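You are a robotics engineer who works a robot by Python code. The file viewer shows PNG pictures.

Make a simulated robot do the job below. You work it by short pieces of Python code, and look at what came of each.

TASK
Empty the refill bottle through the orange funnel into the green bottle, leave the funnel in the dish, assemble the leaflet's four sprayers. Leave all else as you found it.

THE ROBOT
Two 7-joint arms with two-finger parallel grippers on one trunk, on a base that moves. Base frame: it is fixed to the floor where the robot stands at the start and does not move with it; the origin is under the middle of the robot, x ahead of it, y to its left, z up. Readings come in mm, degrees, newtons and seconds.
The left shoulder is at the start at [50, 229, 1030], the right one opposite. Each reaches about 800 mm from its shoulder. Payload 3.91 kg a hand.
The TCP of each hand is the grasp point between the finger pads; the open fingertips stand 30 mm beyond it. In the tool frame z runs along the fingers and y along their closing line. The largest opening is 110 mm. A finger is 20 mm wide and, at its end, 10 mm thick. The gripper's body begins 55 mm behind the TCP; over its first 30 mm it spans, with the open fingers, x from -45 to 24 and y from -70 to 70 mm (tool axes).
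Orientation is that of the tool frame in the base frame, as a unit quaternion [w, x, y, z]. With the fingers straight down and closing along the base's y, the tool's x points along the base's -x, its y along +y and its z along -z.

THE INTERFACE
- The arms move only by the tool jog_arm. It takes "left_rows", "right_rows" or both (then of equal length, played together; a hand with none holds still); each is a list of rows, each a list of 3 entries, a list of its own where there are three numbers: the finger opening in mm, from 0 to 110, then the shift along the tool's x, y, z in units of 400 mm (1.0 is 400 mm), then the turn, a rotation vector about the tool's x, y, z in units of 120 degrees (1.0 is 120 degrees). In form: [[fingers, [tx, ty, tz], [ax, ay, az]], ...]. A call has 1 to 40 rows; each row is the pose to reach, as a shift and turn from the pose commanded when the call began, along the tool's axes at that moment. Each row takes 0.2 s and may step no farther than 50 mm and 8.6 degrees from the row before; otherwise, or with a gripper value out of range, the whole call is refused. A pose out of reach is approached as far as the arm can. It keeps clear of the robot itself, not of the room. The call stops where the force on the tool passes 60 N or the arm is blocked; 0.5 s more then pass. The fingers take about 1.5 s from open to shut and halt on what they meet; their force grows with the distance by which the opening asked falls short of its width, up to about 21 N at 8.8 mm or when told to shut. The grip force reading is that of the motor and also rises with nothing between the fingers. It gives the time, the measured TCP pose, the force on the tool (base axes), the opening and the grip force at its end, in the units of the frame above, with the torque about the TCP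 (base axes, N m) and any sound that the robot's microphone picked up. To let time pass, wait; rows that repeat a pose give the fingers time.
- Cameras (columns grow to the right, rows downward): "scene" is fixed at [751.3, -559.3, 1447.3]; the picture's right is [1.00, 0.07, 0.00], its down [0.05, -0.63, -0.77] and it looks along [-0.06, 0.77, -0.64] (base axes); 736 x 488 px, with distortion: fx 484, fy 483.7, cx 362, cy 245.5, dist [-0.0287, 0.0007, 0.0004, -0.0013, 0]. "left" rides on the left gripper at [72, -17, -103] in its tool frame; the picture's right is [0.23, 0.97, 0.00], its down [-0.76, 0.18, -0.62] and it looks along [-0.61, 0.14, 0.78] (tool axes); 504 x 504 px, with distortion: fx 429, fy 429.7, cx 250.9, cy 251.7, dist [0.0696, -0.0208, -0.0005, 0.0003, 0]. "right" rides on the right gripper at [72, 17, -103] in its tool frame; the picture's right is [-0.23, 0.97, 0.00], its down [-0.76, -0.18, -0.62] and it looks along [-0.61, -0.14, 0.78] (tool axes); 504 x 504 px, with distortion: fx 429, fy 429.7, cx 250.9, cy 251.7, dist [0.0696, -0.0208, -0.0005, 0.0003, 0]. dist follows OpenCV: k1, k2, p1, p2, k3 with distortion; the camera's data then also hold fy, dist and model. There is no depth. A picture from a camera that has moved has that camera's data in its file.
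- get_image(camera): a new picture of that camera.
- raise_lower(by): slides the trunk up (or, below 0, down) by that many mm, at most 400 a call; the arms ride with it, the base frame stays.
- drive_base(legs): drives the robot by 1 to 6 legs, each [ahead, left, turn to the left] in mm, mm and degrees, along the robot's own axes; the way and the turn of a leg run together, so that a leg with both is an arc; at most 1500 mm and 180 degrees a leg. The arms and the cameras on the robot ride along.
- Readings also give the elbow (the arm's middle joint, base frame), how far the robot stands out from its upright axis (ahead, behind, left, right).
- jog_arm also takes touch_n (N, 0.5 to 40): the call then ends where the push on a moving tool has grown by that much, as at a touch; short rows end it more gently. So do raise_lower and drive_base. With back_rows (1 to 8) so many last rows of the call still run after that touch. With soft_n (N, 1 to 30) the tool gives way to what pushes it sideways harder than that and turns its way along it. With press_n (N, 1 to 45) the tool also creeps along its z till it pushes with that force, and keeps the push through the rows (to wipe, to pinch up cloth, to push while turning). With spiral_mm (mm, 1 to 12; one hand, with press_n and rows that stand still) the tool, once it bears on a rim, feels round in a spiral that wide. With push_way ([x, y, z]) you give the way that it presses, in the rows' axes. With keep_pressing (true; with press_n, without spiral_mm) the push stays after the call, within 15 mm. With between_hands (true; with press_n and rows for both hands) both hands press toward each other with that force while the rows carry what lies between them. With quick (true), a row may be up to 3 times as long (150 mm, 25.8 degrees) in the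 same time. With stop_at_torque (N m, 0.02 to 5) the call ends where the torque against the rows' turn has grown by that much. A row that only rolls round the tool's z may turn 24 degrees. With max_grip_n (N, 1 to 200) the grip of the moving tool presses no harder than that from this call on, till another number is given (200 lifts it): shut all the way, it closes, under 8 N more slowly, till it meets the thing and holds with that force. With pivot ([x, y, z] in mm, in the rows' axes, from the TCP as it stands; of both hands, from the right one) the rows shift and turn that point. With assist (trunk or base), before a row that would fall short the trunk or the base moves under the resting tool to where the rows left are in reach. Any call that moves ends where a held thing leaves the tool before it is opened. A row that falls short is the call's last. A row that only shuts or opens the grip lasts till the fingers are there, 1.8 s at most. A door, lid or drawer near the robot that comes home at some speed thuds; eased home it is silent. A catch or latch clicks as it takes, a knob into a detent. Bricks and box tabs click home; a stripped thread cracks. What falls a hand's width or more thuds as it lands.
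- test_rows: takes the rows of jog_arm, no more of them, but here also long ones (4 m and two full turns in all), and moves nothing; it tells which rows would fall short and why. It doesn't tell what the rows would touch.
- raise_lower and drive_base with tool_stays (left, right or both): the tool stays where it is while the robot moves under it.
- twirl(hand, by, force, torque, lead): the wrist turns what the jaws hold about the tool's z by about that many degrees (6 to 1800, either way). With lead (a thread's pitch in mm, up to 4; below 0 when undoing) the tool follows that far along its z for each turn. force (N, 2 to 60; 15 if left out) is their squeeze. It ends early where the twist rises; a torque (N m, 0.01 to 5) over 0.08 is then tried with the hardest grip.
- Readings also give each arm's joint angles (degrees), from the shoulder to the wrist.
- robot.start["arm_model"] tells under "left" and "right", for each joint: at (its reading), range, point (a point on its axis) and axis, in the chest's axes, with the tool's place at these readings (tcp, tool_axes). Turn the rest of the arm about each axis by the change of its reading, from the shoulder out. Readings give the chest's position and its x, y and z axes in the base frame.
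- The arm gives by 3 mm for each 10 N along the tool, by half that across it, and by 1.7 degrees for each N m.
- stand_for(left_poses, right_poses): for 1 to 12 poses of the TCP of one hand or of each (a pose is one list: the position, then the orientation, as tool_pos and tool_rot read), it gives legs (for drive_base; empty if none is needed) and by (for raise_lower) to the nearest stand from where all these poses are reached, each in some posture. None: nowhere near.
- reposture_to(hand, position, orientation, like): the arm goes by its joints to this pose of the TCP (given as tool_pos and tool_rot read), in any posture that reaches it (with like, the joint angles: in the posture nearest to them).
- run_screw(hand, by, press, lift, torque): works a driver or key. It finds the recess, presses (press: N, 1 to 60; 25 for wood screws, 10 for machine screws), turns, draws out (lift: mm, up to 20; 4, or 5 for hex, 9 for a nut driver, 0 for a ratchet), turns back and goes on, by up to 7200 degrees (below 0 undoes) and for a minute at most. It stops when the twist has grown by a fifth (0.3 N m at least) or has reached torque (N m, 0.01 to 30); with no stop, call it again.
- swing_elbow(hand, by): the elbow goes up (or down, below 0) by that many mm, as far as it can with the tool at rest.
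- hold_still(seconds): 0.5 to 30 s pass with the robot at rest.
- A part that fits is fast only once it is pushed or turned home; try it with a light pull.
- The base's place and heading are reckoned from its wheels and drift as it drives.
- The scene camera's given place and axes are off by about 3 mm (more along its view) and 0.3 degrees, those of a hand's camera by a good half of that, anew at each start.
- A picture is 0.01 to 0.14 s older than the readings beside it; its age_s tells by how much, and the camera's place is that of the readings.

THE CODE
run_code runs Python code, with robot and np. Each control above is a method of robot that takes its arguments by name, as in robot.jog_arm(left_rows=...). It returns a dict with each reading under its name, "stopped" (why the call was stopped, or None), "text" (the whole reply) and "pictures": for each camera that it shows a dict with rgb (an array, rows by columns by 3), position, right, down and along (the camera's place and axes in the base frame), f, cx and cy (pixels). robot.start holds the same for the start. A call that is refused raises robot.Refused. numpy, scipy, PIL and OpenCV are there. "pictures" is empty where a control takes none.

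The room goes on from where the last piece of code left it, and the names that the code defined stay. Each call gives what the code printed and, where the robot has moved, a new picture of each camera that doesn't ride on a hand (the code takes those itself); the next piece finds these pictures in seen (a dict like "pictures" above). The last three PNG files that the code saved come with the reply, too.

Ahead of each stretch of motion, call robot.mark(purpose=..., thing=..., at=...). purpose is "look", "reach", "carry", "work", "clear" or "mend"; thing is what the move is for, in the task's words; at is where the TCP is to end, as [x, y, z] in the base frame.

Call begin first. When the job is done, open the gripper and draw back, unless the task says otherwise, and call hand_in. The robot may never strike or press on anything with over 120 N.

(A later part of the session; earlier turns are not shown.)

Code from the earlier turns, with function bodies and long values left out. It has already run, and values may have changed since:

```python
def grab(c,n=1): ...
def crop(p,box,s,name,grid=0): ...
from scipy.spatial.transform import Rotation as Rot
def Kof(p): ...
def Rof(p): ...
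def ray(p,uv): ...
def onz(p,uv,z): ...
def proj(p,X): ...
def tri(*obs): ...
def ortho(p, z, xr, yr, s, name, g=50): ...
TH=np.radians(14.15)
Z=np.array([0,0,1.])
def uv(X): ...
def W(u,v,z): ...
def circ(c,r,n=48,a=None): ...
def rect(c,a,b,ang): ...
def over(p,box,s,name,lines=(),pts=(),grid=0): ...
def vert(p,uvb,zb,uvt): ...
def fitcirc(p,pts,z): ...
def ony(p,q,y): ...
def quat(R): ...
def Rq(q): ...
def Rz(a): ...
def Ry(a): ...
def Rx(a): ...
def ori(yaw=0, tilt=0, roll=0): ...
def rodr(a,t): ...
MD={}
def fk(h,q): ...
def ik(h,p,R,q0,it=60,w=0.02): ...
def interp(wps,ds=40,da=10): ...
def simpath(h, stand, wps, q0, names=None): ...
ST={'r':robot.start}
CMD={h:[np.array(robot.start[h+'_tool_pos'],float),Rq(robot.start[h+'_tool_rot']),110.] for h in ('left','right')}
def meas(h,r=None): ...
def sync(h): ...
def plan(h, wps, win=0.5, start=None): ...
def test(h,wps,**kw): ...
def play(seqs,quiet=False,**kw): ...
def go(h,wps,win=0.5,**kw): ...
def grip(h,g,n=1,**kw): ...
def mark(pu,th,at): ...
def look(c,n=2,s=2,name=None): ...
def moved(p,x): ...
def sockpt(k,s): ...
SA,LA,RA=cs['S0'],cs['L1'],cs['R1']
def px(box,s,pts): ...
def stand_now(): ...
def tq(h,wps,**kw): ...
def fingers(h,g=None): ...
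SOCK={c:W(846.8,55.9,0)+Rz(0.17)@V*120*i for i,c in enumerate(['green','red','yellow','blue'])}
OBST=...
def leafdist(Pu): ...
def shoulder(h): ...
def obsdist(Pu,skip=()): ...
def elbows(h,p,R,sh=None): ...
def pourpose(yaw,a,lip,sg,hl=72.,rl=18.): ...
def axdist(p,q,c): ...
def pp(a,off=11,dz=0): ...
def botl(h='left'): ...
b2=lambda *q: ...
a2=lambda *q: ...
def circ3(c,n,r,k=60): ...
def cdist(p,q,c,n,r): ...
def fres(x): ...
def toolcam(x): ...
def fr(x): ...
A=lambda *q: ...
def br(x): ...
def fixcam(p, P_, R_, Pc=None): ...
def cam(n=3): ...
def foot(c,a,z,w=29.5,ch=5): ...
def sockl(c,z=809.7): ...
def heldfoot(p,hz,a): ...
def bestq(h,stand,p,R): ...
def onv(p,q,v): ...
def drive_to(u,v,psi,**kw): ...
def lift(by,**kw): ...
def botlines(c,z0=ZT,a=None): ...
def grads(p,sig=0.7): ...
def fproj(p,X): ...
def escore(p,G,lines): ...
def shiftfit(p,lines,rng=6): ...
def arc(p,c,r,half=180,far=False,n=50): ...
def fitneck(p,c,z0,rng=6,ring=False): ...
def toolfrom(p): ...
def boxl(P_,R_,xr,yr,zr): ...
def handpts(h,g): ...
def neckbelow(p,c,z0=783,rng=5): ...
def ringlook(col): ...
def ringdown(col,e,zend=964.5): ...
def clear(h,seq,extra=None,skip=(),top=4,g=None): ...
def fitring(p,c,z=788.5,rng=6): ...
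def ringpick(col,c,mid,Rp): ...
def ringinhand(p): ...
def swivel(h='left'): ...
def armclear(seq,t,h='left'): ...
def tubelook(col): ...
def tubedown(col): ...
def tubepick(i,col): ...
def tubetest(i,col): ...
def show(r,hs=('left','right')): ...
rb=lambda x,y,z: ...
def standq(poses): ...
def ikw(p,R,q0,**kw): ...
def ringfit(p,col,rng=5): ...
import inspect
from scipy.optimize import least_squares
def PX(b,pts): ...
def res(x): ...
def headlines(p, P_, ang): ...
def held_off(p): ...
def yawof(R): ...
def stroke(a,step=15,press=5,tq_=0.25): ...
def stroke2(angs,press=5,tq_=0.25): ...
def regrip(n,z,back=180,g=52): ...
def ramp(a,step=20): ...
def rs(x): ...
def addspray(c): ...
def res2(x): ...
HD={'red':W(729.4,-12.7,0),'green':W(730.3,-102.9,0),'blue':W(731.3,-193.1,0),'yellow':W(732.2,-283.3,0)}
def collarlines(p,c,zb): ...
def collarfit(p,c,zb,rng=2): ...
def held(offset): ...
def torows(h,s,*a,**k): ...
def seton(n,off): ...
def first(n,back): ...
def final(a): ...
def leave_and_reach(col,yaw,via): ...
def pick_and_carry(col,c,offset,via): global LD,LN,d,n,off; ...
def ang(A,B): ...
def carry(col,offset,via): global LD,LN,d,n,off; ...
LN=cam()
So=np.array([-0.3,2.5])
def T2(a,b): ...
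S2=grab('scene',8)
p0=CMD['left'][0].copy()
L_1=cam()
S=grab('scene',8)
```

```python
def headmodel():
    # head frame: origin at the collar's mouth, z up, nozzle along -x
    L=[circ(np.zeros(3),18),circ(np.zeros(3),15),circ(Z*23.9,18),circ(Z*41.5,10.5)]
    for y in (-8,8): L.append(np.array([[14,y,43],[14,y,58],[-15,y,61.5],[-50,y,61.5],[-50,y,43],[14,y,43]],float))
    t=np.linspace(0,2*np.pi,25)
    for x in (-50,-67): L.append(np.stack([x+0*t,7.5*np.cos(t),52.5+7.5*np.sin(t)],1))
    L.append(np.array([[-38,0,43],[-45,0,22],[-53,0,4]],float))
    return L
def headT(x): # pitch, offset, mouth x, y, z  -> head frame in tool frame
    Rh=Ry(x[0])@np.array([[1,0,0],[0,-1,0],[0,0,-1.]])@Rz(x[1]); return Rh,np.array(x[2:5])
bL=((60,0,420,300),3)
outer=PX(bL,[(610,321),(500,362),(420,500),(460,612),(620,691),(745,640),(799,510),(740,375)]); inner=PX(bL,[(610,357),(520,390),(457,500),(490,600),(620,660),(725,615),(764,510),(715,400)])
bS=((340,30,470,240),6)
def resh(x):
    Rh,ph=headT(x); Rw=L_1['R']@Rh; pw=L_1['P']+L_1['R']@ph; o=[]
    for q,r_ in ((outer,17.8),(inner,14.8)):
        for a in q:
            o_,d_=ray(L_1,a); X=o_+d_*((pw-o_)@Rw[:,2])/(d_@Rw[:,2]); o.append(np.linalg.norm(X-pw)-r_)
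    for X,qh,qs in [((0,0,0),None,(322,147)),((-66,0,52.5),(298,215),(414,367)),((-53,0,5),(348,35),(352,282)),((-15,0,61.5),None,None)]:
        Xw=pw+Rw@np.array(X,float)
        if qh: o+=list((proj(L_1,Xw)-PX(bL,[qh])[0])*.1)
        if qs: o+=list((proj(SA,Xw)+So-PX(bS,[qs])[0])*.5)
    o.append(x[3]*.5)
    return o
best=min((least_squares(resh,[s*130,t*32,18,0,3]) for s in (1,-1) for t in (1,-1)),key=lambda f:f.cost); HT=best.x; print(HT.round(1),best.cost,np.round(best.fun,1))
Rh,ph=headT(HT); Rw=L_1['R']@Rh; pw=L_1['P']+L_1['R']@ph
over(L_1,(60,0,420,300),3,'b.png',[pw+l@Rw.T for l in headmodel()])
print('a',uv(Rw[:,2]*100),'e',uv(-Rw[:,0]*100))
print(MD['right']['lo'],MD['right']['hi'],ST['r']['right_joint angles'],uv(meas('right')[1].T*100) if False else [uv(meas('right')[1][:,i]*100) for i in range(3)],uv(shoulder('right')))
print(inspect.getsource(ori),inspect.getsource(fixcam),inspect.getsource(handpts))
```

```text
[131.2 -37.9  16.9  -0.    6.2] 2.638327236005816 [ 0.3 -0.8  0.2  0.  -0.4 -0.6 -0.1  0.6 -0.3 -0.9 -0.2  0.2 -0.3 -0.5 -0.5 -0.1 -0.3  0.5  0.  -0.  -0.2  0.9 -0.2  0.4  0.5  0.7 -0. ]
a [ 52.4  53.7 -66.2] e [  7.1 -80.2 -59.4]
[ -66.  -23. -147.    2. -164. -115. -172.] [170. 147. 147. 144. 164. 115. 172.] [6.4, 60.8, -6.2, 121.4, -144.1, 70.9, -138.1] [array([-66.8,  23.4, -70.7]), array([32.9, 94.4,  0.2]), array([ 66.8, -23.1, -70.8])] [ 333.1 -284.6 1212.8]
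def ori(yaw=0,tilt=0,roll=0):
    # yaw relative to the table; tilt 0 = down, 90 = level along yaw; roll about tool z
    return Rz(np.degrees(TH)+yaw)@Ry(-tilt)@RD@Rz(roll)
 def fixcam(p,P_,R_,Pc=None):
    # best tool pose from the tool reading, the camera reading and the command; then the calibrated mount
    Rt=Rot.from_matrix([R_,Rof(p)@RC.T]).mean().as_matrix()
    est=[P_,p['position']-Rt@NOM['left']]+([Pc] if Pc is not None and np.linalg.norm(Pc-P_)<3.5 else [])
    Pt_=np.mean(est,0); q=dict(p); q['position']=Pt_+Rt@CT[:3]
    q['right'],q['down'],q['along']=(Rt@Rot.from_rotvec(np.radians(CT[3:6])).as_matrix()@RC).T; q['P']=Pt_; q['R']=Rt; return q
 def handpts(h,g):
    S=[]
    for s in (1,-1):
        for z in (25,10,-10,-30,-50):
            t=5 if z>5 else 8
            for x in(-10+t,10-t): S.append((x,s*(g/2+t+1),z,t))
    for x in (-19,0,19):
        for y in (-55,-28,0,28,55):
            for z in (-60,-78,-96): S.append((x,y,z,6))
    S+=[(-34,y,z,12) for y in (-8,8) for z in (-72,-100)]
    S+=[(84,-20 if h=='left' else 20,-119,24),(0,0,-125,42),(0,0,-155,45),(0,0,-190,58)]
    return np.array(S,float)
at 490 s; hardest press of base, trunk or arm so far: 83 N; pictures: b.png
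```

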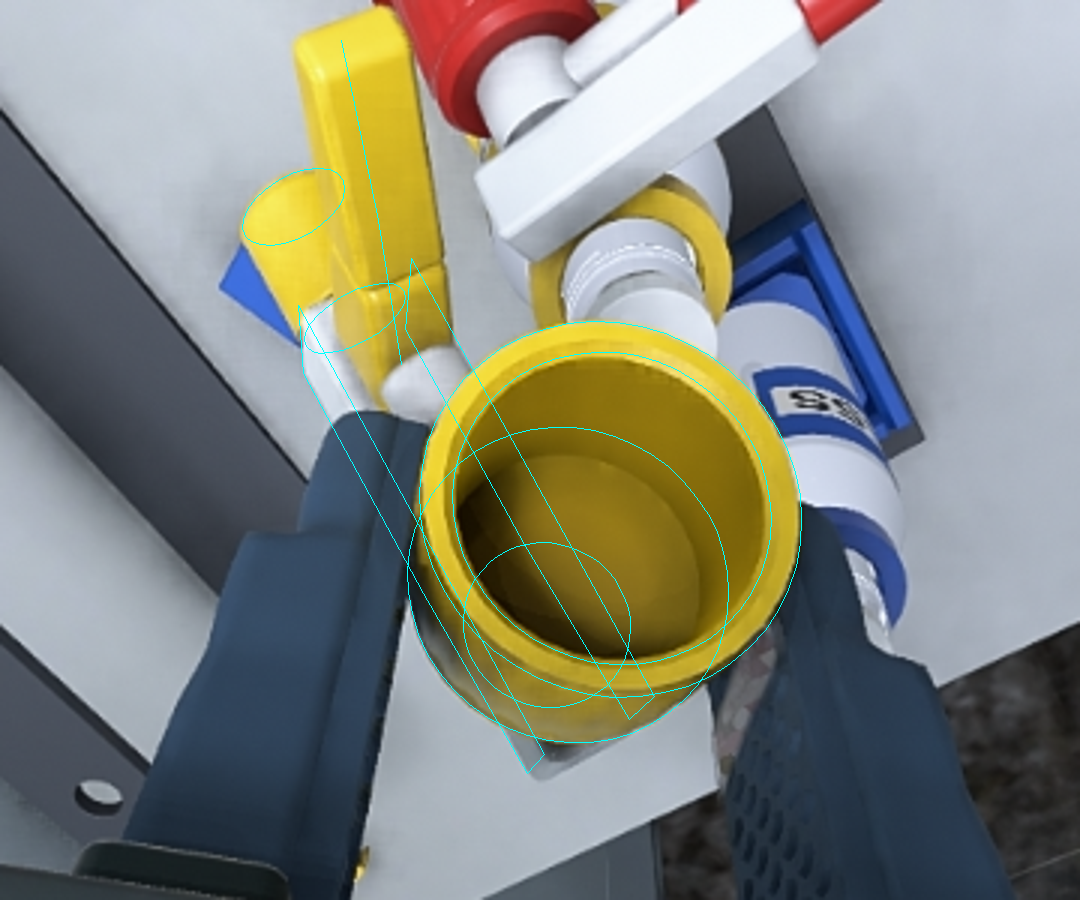

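```python
stn=stand_now(); Rb=Rz(np.degrees(TH)+stn[2]); pb=np.array(ST['r']['chest position'])
def simq(h,wps,q0):
    x,Rc,_,_=fk(h,q0); L=[(x,Rc)]+[(Rb.T@(p-pb),Rb.T@R) for p,R in wps]; q=np.array(q0,float); worst=0; mg=99; out=[]; tot=0
    for p,R,end in interp(L):
        q1,e,pts=ik(h,p,R,q,12); tot+=np.abs(q1-q).max(); q=q1; worst=max(worst,e); mg=min(mg,np.minimum(q-MD[h]['lo'],MD[h]['hi']-q).min())
        if worst>8: return worst,mg,999,out
        if end: out.append((q.round(),uv(Rb@pts[3]+pb).round()))
    return worst,mg,tot,out
GR_=np.array([-34,0,73.]); RhR=np.array([[1,0,0],[0,-1,0],[0,0,-1.]])  # right tool in the head frame
def handover(pm,RR_):
    Rw=RR_@RhR.T; RL=Rw@Rh.T; return pm-RL@ph,RL,pm+Rw@GR_,Rw
qL=np.array(ST['r']['left_joint angles']); qR=np.array(ST['r']['right_joint angles'])
import time; t0=time.time(); resu=[]
pm=W(700,-110,1040)
for yaw in (30,60,90):
  for tilt in (50,70,90):
    for roll in (-180,-135,-90,-45,0,45,90,135):
        RR_=ori(yaw,tilt,roll); pL,RL,pR,Rw=handover(pm,RR_)
        if RL[2,2]>0.1: continue
        a=simq('left',[(W(740,150,1130),CMD['left'][1]),(pL,RL)],qL)
        if a[0]>8: continue
        b=simq('right',[(pR-RR_[:,2]*70,RR_),(pR,RR_)],qR)
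        resu.append((yaw,tilt,roll,a,b)); print(yaw,tilt,roll,'L',round(a[1]),round(a[2]),a[3][-1],'tiltL',round(np.degrees(np.arccos(-RL[2,2]))),'| R',round(b[0]),round(b[1]),round(b[2]),b[3][-1:] )
print(time.time()-t0)
```

```text
30 90 135 L 1 130 (array([ 63.,  52., -88., 116., 163., -26., 171.]), array([ 630.,  365., 1119.])) tiltL 85 | R 15 1 999 []
60 50 -135 L 9 218 (array([ 46.,  32., -52.,  96., 131., -71., -69.]), array([ 636.,  284., 1035.])) tiltL 81 | R 24 1 999 []
60 50 -90 L 4 197 (array([  52.,   10.,  -50.,   61.,  138., -111.,  -47.]), array([ 663.,  162., 1033.])) tiltL 94 | R 17 1 999 []
60 70 -135 L 13 202 (array([ 64.,  36., -68., 101., 124., -67., -57.]), array([ 673.,  291., 1104.])) tiltL 62 | R 18 1 999 []
60 70 -90 L 10 183 (array([  61.,   14.,  -61.,   67.,  135., -105.,  -38.]), array([ 686.,  180., 1072.])) tiltL 78 | R 13 1 999 []
60 90 -135 L 13 187 (array([ 77.,  32., -77., 103., 113., -71., -42.]), array([ 698.,  269., 1158.])) tiltL 42 | R 39 1 999 []
60 90 -90 L 13 173 (array([  71.,   15.,  -72.,   71.,  131., -102.,  -28.]), array([ 705.,  181., 1118.])) tiltL 62 | R 8 1 999 []
60 90 135 L 2 166 (array([ 46.,  52., -79., 133., 162.,  18., 167.]), array([ 597.,  369., 1070.])) tiltL 85 | R 0 20 97 [(array([  -4.,   30.,  -15.,  122.,  -79.,   44., -109.]), array([ 311., -435.,  942.]))]
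90 50 -135 L 2 162 (array([  96.,   47., -123.,  119.,   44.,   22.,   37.]), array([ 667.,  341., 1226.])) tiltL 81 | R 0 10 144 [(array([ 68.,  53., -68., 119., -67.,  60.,   1.]), array([ 480., -550., 1144.]))]
90 50 -90 L 13 200 (array([ 39.,  26., -45.,  88., 135., -78., -43.]), array([617., 255., 999.])) tiltL 94 | R 26 1 999 []
90 70 -135 L 7 169 (array([ 76.,  48., -87., 121., 104., -30., -22.]), array([ 657.,  347., 1161.])) tiltL 62 | R 0 13 130 [(array([ 51.,  56., -62., 114., -50.,  52., -25.]), array([ 442., -554., 1101.]))]
90 70 -90 L 13 173 (array([ 52.,  32., -58.,  92., 133., -72., -27.]), array([ 653.,  277., 1054.])) tiltL 78 | R 11 1 999 []
90 90 -180 L 1 129 (array([  97.,   35., -108.,  138.,   28.,  -56.,   32.]), array([ 697.,  283., 1238.])) tiltL 54 | R 0 24 114 [(array([ 27.,  40., -40.,  98., -45.,  64., -86.]), array([ 424., -492., 1000.]))]
90 90 -135 L 13 148 (array([ 84.,  40., -86., 118.,  95., -51.,  -3.]), array([ 687.,  305., 1189.])) tiltL 42 | R 0 15 140 [(array([ 39.,  52., -62., 105., -27.,  53., -53.]), array([ 429., -538., 1061.]))]
90 90 -90 L 13 154 (array([ 65.,  31., -68.,  92., 127., -74.,  -9.]), array([ 682.,  268., 1103.])) tiltL 62 | R 15 1 999 []
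90 90 -45 L 13 144 (array([ 45.,  19., -50.,  73., 139., -92.,   9.]), array([ 641.,  215., 1011.])) tiltL 95 | R 10 1 999 []
90 90 135 L 1 162 (array([ 107.,    1., -145.,  137.,  -14., -100.,   55.]), array([ 705.,  110., 1290.])) tiltL 85 | R 0 24 102 [(array([  24.,   30.,  -28.,   94.,  -56.,   73., -123.]), array([ 437., -449.,  971.]))]
1.9228415489196777
at 490 s; hardest press of base, trunk or arm so far: 83 N; pictures: none, as the robot has not moved
```

```python
resu=[]
PEG=HD['green']
for pmv in [(700,-110,1040),(720,-150,1040),(720,-70,1040)]:
 pm=W(*pmv)
 for yaw in (75,90,105):
  for tilt in (75,90):
    for roll in (-160,-135):
        RR_=ori(yaw,tilt,roll); pL,RL,pR,Rw=handover(pm,RR_)
        a=simq('left',[(W(740,150,1130),CMD['left'][1]),(pL,RL)],qL)
        if a[0]>8: continue
        Rf=ori(yaw,0,roll); pf=PEG+Z*786.5+Rf@RhR.T@GR_
        b=simq('right',[(pR-RR_[:,2]*70,RR_),(pR,RR_),(pf+Z*60,Rf),(pf,Rf)],qR)
        if b[0]>8: continue
        print(pmv,yaw,tilt,roll,'L',round(a[1]),round(a[2]),a[3][-1][0],'| R',round(b[1]),round(b[2]),b[3][1][0],b[3][-1][0],b[3][-1][1])
```

```text
(700, -110, 1040) 75 75 -160 L 3 168 [  90.   48. -102.  126.   84.  -22.  -22.] | R 21 196 [ 22.  53. -38. 123. -69.  43. -37.] [  68.   18.  -94.   96. -112.   82.   16.] [ 596. -404. 1098.]
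(700, -110, 1040) 75 75 -135 L 12 184 [ 71.  42. -77. 111. 115. -51. -39.] | R 17 235 [ 33.  60. -52. 126. -61.  34. -15.] [  71.   16.  -99.   97. -110.   79.   45.] [ 605. -398. 1113.]
(700, -110, 1040) 75 90 -160 L 7 160 [ 90.  42. -94. 126.  79. -43. -14.] | R 23 221 [ 11.  46. -34. 115. -51.  44. -63.] [  69.   17.  -95.   96. -111.   81.   16.] [ 599. -404. 1104.]
(700, -110, 1040) 75 90 -135 L 13 170 [ 80.  37. -81. 111. 106. -60. -25.] | R 20 254 [ 19.  54. -46. 119. -38.  35. -47.] [  75.   15. -103.   97. -107.   76.   46.] [ 612. -396. 1130.]
(700, -110, 1040) 90 75 -160 L 1 129 [  89.   47. -102.  133.   41.  -31.   27.] | R 18 182 [ 38.  50. -50. 108. -52.  58. -53.] [  72.   17.  -98.   94. -109.   78.    0.] [ 603. -404. 1116.]
(700, -110, 1040) 90 75 -135 L 9 161 [ 79.  47. -87. 120. 100. -35. -15.] | R 14 208 [ 48.  56. -62. 112. -43.  51. -32.] [  76.   16. -103.   96. -106.   75.   30.] [ 611. -400. 1133.]
(700, -110, 1040) 90 90 -160 L 6 128 [ 93.  39. -98. 131.  59. -48.  17.] | R 20 206 [ 30.  45. -48. 101. -38.  59. -70.] [  73.   17. -100.   94. -108.   77.    1.] [ 606. -404. 1122.]
(700, -110, 1040) 90 90 -135 L 13 148 [ 84.  40. -86. 118.  95. -51.  -3.] | R 15 237 [ 39.  52. -62. 105. -27.  53. -53.] [  78.   15. -107.   96. -104.   72.   30.] [ 615. -397. 1146.]
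(700, -110, 1040) 105 75 -160 L 1 124 [  90.   41. -104.  138.   23.  -50.   54.] | R 14 192 [ 55.  44. -65.  92. -40.  72. -65.] [  77.   16. -103.   92. -104.   74.  -15.] [ 612. -400. 1138.]
(700, -110, 1040) 105 75 -135 L 6 121 [ 86.  47. -97. 128.  65. -29.  29.] | R 11 214 [ 63.  48. -77.  96. -32.  67. -44.] [  80.   15. -108.   95. -102.   70.   14.] [ 617. -397. 1154.]
(700, -110, 1040) 105 90 -160 L 6 108 [  97.   34. -101.  133.   48.  -58.   42.] | R 15 216 [ 50.  41. -67.  85. -27.  75. -78.] [  79.   16. -106.   92. -102.   72.  -14.] [ 615. -398. 1147.]
(700, -110, 1040) 105 90 -135 L 12 121 [ 89.  40. -92. 124.  78. -48.  25.] | R 11 240 [ 57.  45. -79.  89. -18.  71. -59.] [  82.   15. -111.   95. -100.   68.   15.] [ 620. -394. 1165.]
(720, -150, 1040) 75 75 -160 L 6 166 [  92.   39. -103.  119.   85.  -20.  -20.] | R 23 196 [ 23.  56. -36. 116. -59.  48. -45.] [  68.   18.  -94.   96. -112.   82.   16.] [ 597. -404. 1100.]
(720, -150, 1040) 75 75 -135 L 13 184 [ 71.  34. -76. 103. 113. -52. -38.] | R 18 229 [ 33.  63. -49. 120. -50.  40. -25.] [  72.   16.  -99.   97. -110.   79.   45.] [ 606. -398. 1114.]
(720, -150, 1040) 75 90 -160 L 11 160 [ 90.  34. -94. 117.  80. -43. -15.] | R 24 223 [ 14.  49. -32. 109. -44.  49. -67.] [  70.   17.  -96.   96. -111.   81.   16.] [ 599. -404. 1106.]
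(720, -150, 1040) 75 90 -135 L 13 171 [ 80.  28. -80. 102. 106. -61. -26.] | R 20 254 [ 22.  57. -45. 112. -31.  42. -52.] [  75.   15. -102.   97. -107.   76.   46.] [ 611. -396. 1128.]
(720, -150, 1040) 90 75 -160 L 5 129 [  90.   38. -102.  126.   41.  -31.   30.] | R 18 191 [ 42.  52. -50. 101. -46.  63. -59.] [  72.   17.  -99.   94. -108.   78.    1.] [ 604. -404. 1118.]
(720, -150, 1040) 90 75 -135 L 12 160 [ 79.  38. -87. 113.  99. -36. -14.] | R 14 215 [ 51.  58. -63. 105. -38.  58. -38.] [  76.   16. -104.   96. -106.   74.   30.] [ 612. -399. 1135.]
(720, -150, 1040) 90 90 -160 L 11 129 [ 94.  31. -98. 122.  61. -46.  16.] | R 20 215 [ 34.  48. -50.  94. -33.  65. -74.] [  74.   17. -100.   94. -107.   77.    1.] [ 607. -404. 1125.]
(720, -150, 1040) 90 90 -135 L 13 149 [ 84.  31. -86. 109.  95. -52.  -4.] | R 15 245 [ 43.  54. -64.  98. -22.  60. -56.] [  79.   15. -107.   96. -104.   72.   30.] [ 616. -396. 1148.]
(720, -150, 1040) 105 75 -160 L 5 122 [  91.   33. -104.  130.   25.  -49.   55.] | R 14 201 [ 59.  45. -69.  84. -35.  78. -70.] [  78.   16. -105.   92. -103.   73.  -15.] [ 614. -399. 1143.]
(720, -150, 1040) 105 75 -135 L 10 122 [ 87.  39. -97. 121.  65. -29.  30.] | R 10 223 [ 67.  49. -80.  88. -28.  74. -49.] [  81.   15. -109.   95. -101.   70.   14.] [ 618. -396. 1158.]
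(720, -150, 1040) 105 90 -160 L 12 108 [  97.   26. -101.  125.   50.  -56.   42.] | R 14 226 [ 54.  42. -71.  77. -22.  82. -82.] [  80.   15. -108.   92. -101.   71.  -14.] [ 617. -397. 1153.]
(720, -150, 1040) 105 90 -135 L 13 122 [ 89.  32. -91. 115.  79. -48.  24.] | R 11 250 [ 61.  46. -83.  81. -15.  79. -61.] [  83.   14. -112.   95. -100.   67.   15.] [ 621. -393. 1169.]
(720, -70, 1040) 75 75 -160 L 4 188 [ 83.  56. -93. 125. 100. -28. -43.] | R 22 192 [ 27.  45. -42. 120. -79.  43. -29.] [  68.   18.  -94.   96. -112.   82.   16.] [ 596. -404. 1098.]
(720, -70, 1040) 75 75 -135 L 13 192 [ 70.  48. -74. 110. 120. -55. -46.] | R 17 227 [ 37.  51. -56. 124. -74.  33.  -4.] [  71.   16.  -99.   97. -110.   79.   45.] [ 605. -398. 1113.]
(720, -70, 1040) 75 90 -160 L 8 172 [ 87.  50. -92. 126.  87. -44. -27.] | R 23 211 [ 16.  38. -38. 113. -60.  41. -56.] [  69.   17.  -95.   96. -111.   81.   16.] [ 599. -404. 1103.]
(720, -70, 1040) 75 90 -135 L 13 178 [ 79.  43. -80. 110. 111. -63. -32.] | R 19 248 [ 24.  46. -50. 116. -48.  32. -39.] [  75.   15. -103.   97. -107.   75.   46.] [ 612. -395. 1131.]
(720, -70, 1040) 90 75 -160 L 2 137 [  89.   56. -102.  133.   54.  -26.   11.] | R 18 172 [ 41.  42. -52. 105. -58.  56. -48.] [  72.   17.  -98.   94. -108.   78.    1.] [ 604. -404. 1117.]
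(720, -70, 1040) 90 75 -135 L 10 173 [ 76.  53. -83. 119. 109. -39. -27.] | R 14 201 [ 50.  48. -64. 109. -49.  48. -27.] [  76.   16. -104.   96. -106.   74.   30.] [ 612. -399. 1136.]
(720, -70, 1040) 90 90 -160 L 6 140 [ 92.  48. -96. 131.  66. -45.   5.] | R 20 196 [ 32.  38. -49.  98. -44.  57. -66.] [  73.   17. -100.   94. -107.   77.    1.] [ 606. -404. 1124.]
(720, -70, 1040) 90 90 -135 L 13 158 [ 83.  47. -85. 117. 101. -53. -12.] | R 15 230 [ 41.  45. -62. 102. -32.  50. -49.] [  79.   15. -108.   96. -103.   71.   31.] [ 617. -396. 1150.]
(720, -70, 1040) 105 75 -135 L 7 136 [ 85.  55. -95. 127.  81. -28.  10.] | R 11 210 [ 64.  41. -76.  92. -35.  65. -41.] [  81.   15. -109.   95. -102.   70.   14.] [ 618. -397. 1157.]
(720, -70, 1040) 105 90 -160 L 6 113 [  95.   44. -100.  135.   51.  -55.   33.] | R 16 210 [ 50.  33. -66.  81. -30.  73. -76.] [  79.   16. -106.   92. -102.   72.  -14.] [ 616. -398. 1148.]
(720, -70, 1040) 105 90 -135 L 13 132 [ 87.  48. -90. 124.  85. -48.  14.] | R 11 236 [ 57.  38. -77.  85. -21.  68. -56.] [  83.   14. -112.   95. -100.   67.   15.] [ 621. -393. 1167.]
at 490 s; hardest press of base, trunk or arm so far: 83 N; pictures: none, as the robot has not moved
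```

```python
pm=W(720,-150,1040); RR_=ori(90,90,-160); pL,RL,pR,Rw=handover(pm,RR_)
HS=np.array([[x,0,52,11] for x in range(-60,15,10)]+[[0,0,12,21],[-45,0,22,8],[-53,0,6,7]],float)
HL=np.c_[HS[:,:3]@Rh.T+ph,HS[:,3]]
OBST.pop('hdyellow',None); OBST['lean']=('b',778,880,150,345,985)
RLm=CMD['left'][1]@Rot.from_rotvec(Rot.from_matrix(CMD['left'][1].T@RL).as_rotvec()*.35).as_matrix()
wl=[(W(735,215,1135),None,None,170),(W(712,40,1120),RLm,None,170),(pL,RL,None,120)]
sync('right'); wr=[(pR-RR_[:,2]*60,RR_,40,120)]
sl=plan('left',wl); sr=plan('right',wr); print(uv(pL),uv(pR),len(sl),len(sr))
m1=clear('left',sl,HL); m2=clear('right',sr); k,t=tq('left',wl); print(t[:300]); k,t2=tq('right',wr); print(t2[:300])
print(robot.test_rows(left_rows=torows('left',sl+[sl[-1]]*max(0,len(sr)-len(sl))),right_rows=torows('right',sr+[sr[-1]]*max(0,len(sl)-len(sr))))['text'][:400])
```

```text
[ 715.2 -158.6 1055. ] [ 708.4 -223.  1008.1] 25 22
clear [('redH', (38, 4, [9.0, -37.0, 76.0])), ('lean', (49, 0, [9.0, -37.0, 76.0])), ('greenH', (50, 8, [9.0, -37.0, 76.0])), ('yellowN', (67, 0, [9.0, -37.0, 76.0]))]
clear [('dish', (111, 21, [-19.0, 55.0, -60.0])), ('hdblue', (151, 21, [-5.0, 26.0, 25.0])), ('table', (171, 21, [0.0, 0.0, -190.0])), ('greenH', (304, 21, [5.0, 26.0, 25.0]))]
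every row is in reach
every row is in reach
every row is in reach
at 494 s; hardest press of base, trunk or arm so far: 83 N; pictures: scene
```

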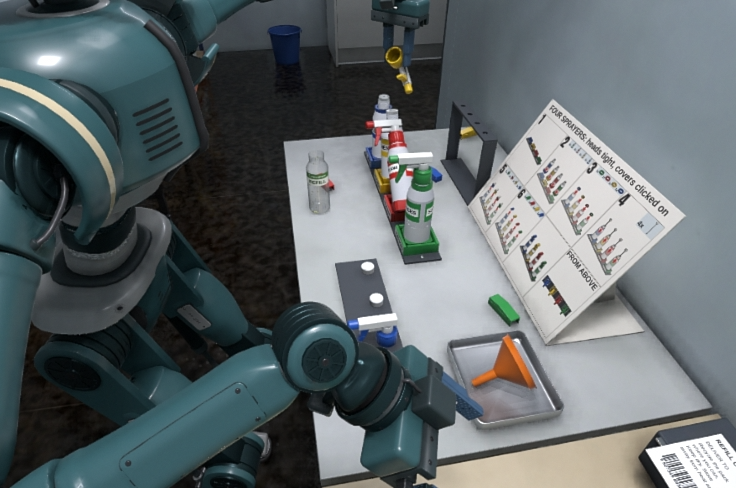

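```python
wl=[(W(715,270,1140),None,None,160),(W(685,40,1130),RLm,None,170),(pL,RL,None,120)]
sl=plan('left',wl); m1=clear('left',sl,HL); k,t=tq('left',wl); print(t[:200])
if 'short' not in t:
    mark('mend','yellow spray head',pL)
    r=play({'left':sl,'right':sr})
    L_2=cam(); R_2=grab('right',3)
    Rw2=L_2['R']@Rh; pw2=L_2['P']+L_2['R']@ph
    over(L_2,(0,0,504,330),2,'a.png',[pw2+l@Rw2.T for l in headmodel()])
    over(R_2,(100,0,400,300),4,'b.png',[pw2+l@Rw2.T for l in headmodel()],grid=10)
```

```text
clear [('lean', (49, 0, [9.0, -37.0, 76.0])), ('redH', (62, 5, [9.0, -37.0, 76.0])), ('yellowN', (67, 0, [9.0, -37.0, 76.0])), ('greenH', (76, 9, [9.0, -37.0, 76.0]))]
every row is in reach
left uvz [ 717.7 -159.5 1056.3] cmd-err [ 2.5 -0.9  1.3] 0.5 deg gap 34.6 gf 21.3 F [ 0.2  0.4 -0.1] T [0.0, -0.01, 0.01] q [  96.   31. -101.  122.   61.  -44.   18.] elb [ 705.  260. 1240.]
right uvz [ 709.9 -282.2 1008.2] cmd-err [1.5 0.8 0.1] 0.2 deg gap 40.4 gf 0.1 F [-0.9  0.5  0.6] T [-0.01, -0.03, -0.04] q [ 22.  39. -22.  88. -48.  84. -64.] elb [ 408. -489.  994.]
t 502.3 stopped: None | left joints allow a turn about the tool's z of: [310.0, -210.0] / right joints allow a turn about the tool's z of: [270.0, -120.0] / hardest press of base, trunk or arm so far: 83 N / stops so far: 1
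   chest z 1213.9 right q [ 22.  39. -22.  88.]
at 503 s; hardest press of base, trunk or arm so far: 83 N; pictures: scene, a.png, b.png
```

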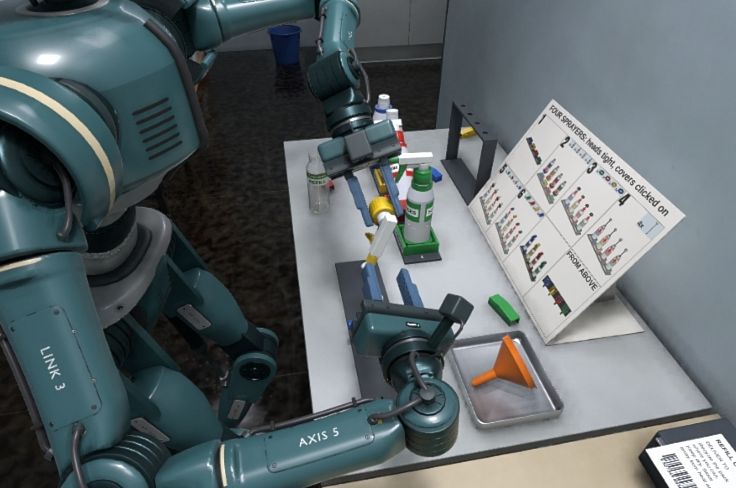

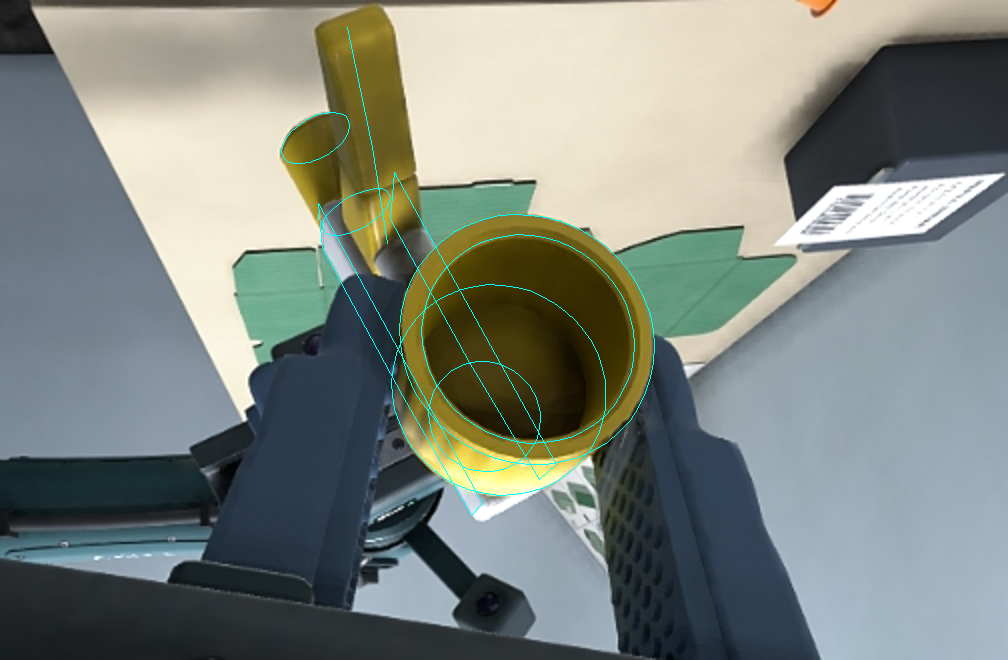

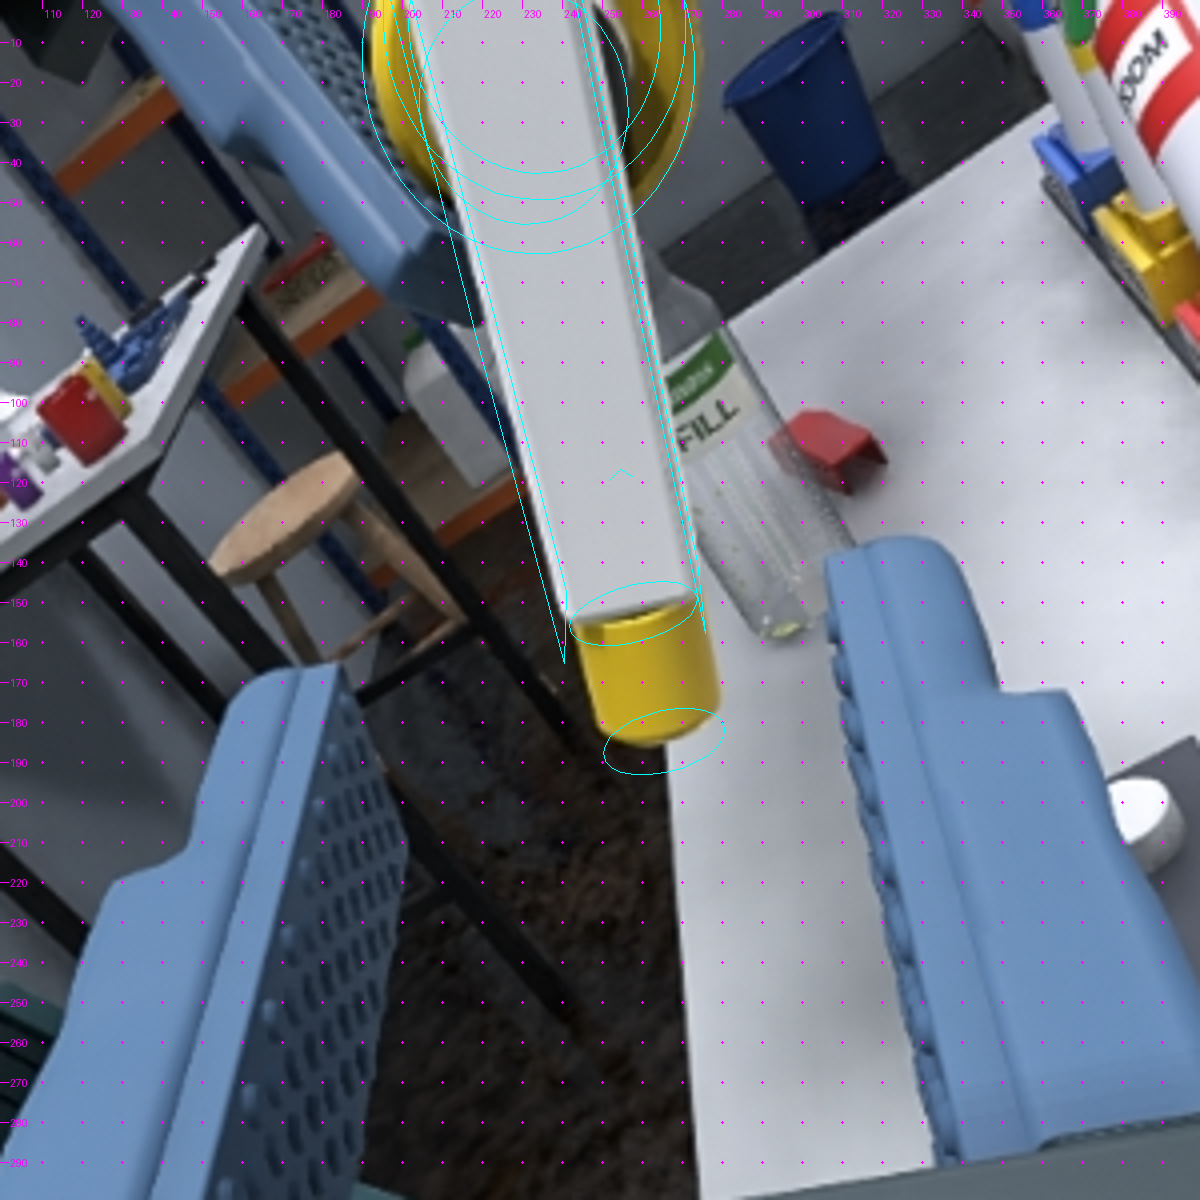

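```python
pR=pw2+Rw2@np.array([-33,0,72.])
mark('mend','yellow spray head',pR)
go('right',[(pR-RR_[:,2]*25,RR_,32,70)],win=0.3,quiet=True)
r=go('right',[(pR,RR_,32,24)],win=0.1,touch_n=5)
R_3=grab('right',3); over(R_3,(60,0,440,380),3,'a.png',[pw2+l@Rw2.T for l in headmodel()])
if not r['stopped']:
    r=grip('right',0); show(r,['left'])
    R_4=grab('right',3); over(R_4,(60,0,440,380),3,'b.png',[pw2+l@Rw2.T for l in headmodel()])
```

```text
right uvz [ 711.5 -221.4 1009.6] cmd-err [ 1.   0.9 -0.6] 0.3 deg gap 32.5 gf 0.0 F [-0.3  0.2  0.1] T [-0.01, 0.03, 0.0] q [ 22.  35. -26.  94. -52.  76. -61.] elb [ 416. -471.  978.]
t 506.6 stopped: None | right joints allow a turn about the tool's z of: [290.0, -120.0] / hardest press of base, trunk or arm so far: 83 N / stops so far: 1
   chest z 1213.9 right q [ 22.  35. -26.  94.]
right uvz [ 711.4 -221.6 1009.7] cmd-err [ 0.9  0.7 -0.5] 0.3 deg gap 14.9 gf 20.8 F [ 0.5  0.2 -0.6] T [-0.02, 0.01, -0.01] q [ 22.  35. -26.  94. -52.  76. -61.] elb [ 416. -471.  978.]
t 508.6 stopped: None | right joints allow a turn about the tool's z of: [290.0, -120.0] / hardest press of base, trunk or arm so far: 83 N / stops so far: 1
   chest z 1213.9 right q [ 22.  35. -26.  94.]
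left uvz [ 717.7 -159.1 1056.3] cmd-err [ 2.5 -0.4  1.3] 0.6 deg gap 34.6 gf 21.0 F [ 0.8 -0.3 -0.7] T [-0.02, -0.01, -0.02] q [  96.   31. -101.  122.   61.  -44.   18.] elb [ 705.  260. 1240.]
t 508.6 stopped: None | right joints allow a turn about the tool's z of: [290.0, -120.0] / hardest press of base, trunk or arm so far: 83 N / stops so far: 1
   chest z 1213.9 right q [ 22.  35. -26.  94.]
at 509 s; hardest press of base, trunk or arm so far: 83 N; pictures: scene, a.png, b.png
```

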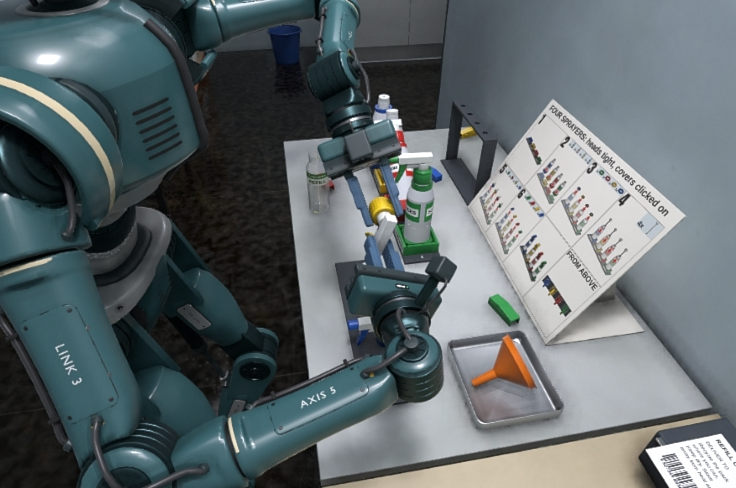

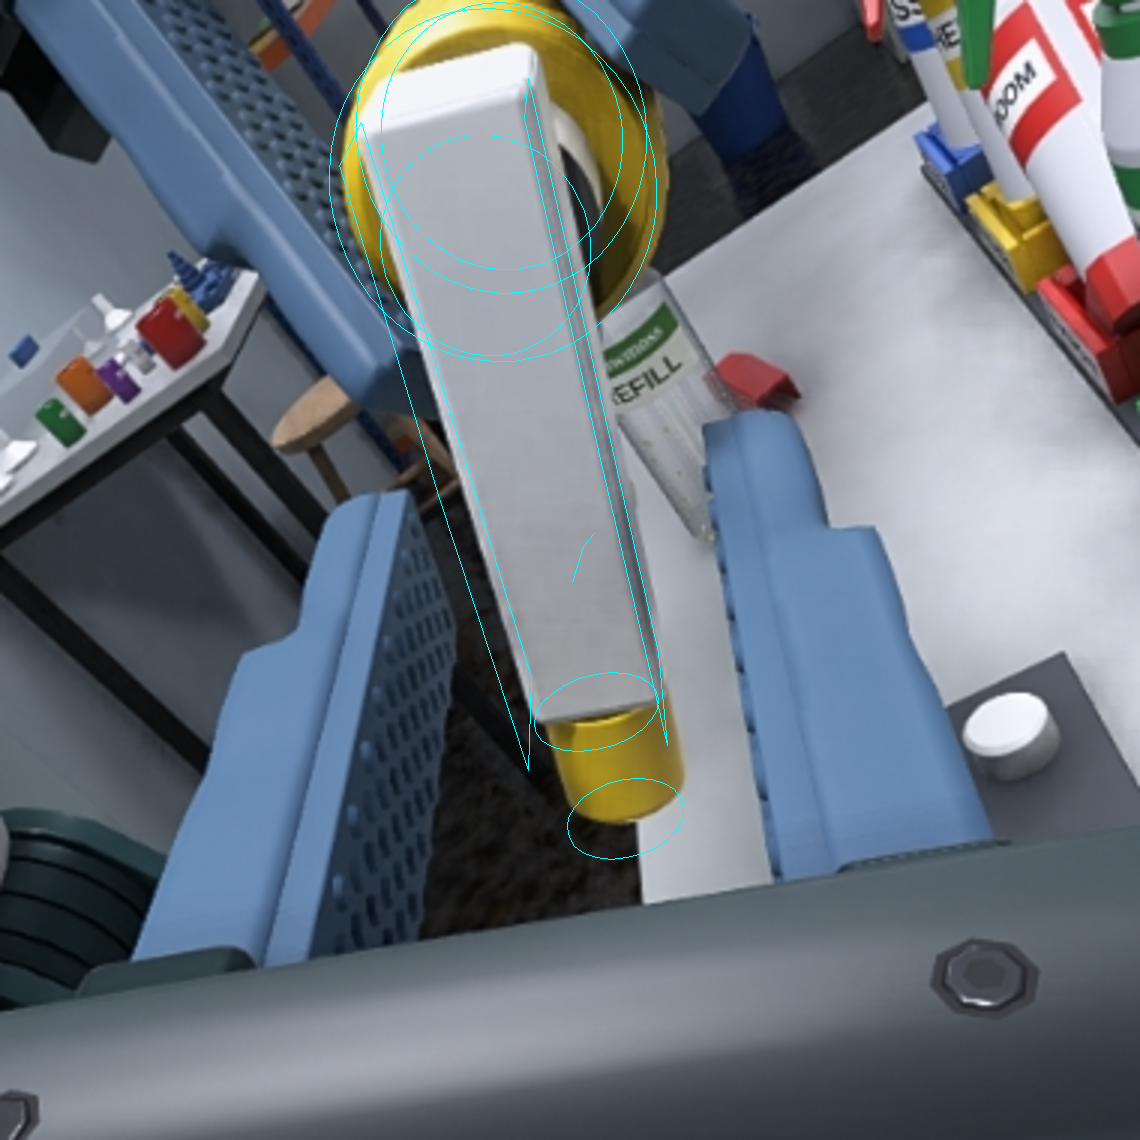

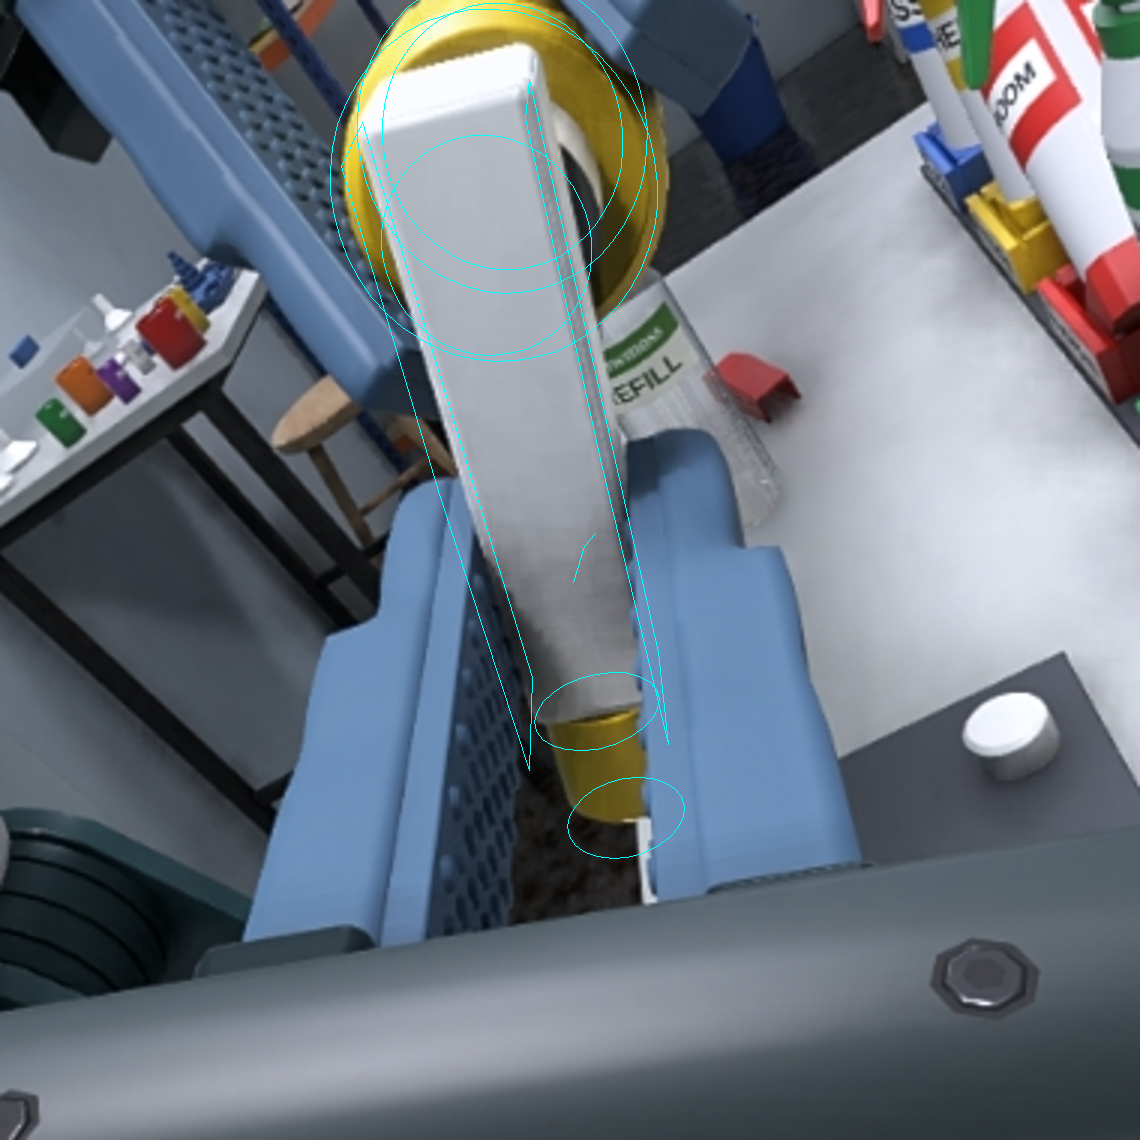

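```python
PRr,RRr=meas('right'); RhR2=RRr.T@Rw2; phR=RRr.T@(pw2-PRr); print(phR.round(1))
bN=((130,0,420,270),4)
OB=[(L_1,bL,(14,-8,43),(474,180)),(L_1,bL,(14,-8,58),(505,238)),(L_1,bL,(14,8,58),(531,263)),(L_1,bL,(-50,8,58),(820,62)),(L_1,bL,(-50,-8,58),(803,25)),
    (LN,bN,(-50,-8,43),(846,66)),(LN,bN,(-50,-8,58),(917,203)),(LN,bN,(-50,8,58),(941,258)),(LN,bN,(14,-8,43),(323,440))]
def sprT(x): return Rz(np.degrees(TH))@Rot.from_rotvec(np.radians(x[3:6])).as_matrix(),W(*x[:3])
def resr(x):
    R_,p_=sprT(x); o=[]
    for p,b,X,q in OB: o+=list((proj(p,p_+R_@np.array(X,float))-PX(b,[q])[0])*.4)
    for X,q in [((-66,0,51),(364.7,124.3)),((0,-30,-160),(402,209.5)),((0,-18,23.9),(395,132.5)),((0,-21.5,-13),(398,146.5))]: o+=list(proj(SA,p_+R_@np.array(X,float))+So-np.array(q))
    return o
f=least_squares(resr,[847,262,915,-35,0,0]); XR=f.x; print(XR.round(1),np.round(f.fun,1))
Rs,ps=sprT(XR); print('base centre',uv(ps-Rs[:,2]*160),'low edge',uv(ps+Rs@np.array([0,30,-160.])),'high edge',uv(ps+Rs@np.array([0,-30,-160.])))
def headmodel():
    L=[circ(np.zeros(3),18),circ(Z*23.9,18),circ(Z*41.5,10.5)]
    for y in (-8,8): L.append(np.array([[14,y,43],[14,y,58],[-50,y,58],[-50,y,43],[14,y,43]],float))
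    L+=[np.array([[x,-8,58],[x,8,58]],float) for x in (14,-50)]
    t=np.linspace(0,2*np.pi,25)
    for x in (-50,-66): L.append(np.stack([x+0*t,7.5*np.cos(t),50.5+7.5*np.sin(t)],1))
    L.append(np.array([[-38,0,43],[-45,0,22],[-53,0,4]],float)); return L
def sprmodel(): return headmodel()+[circ(-Z*13,21.5),circ(-Z*45,27.3),circ(-Z*140,27.3),rect(-Z*160,60,60,0),rect(-Z*140,60,60,0)]
over(R_4,(340,0,504,170),6,'a.png',[ps+l@Rs.T for l in sprmodel()]+[rect(W(846.5,180,810),78,78,14.15),rect(W(846,300,810),78,78,14.15)])
over(L_1,(160,0,380,150),5,'b.png',[ps+l@Rs.T for l in sprmodel()])
```

```text
[32.8 -1.3 71.5]
[842.9 261.4 916.7 -45.6   6.7   6.3] [ 0.5 -1.8 -0.4 -0.3  1.6 -0.3  0.9  1.  -0.7  0.5  0.8 -0.5 -0.4  0.5  1.5  1.1 -0.9 -0.9  1.4 -1.3  2.1  1.   1.7  0.2  0.3  1.2]
base centre [832.9 146.7 805.6] low edge [828.6 167.5 784.5] high edge [837.1 125.8 826.8]
at 509 s; hardest press of base, trunk or arm so far: 83 N; pictures: a.png, b.png
```

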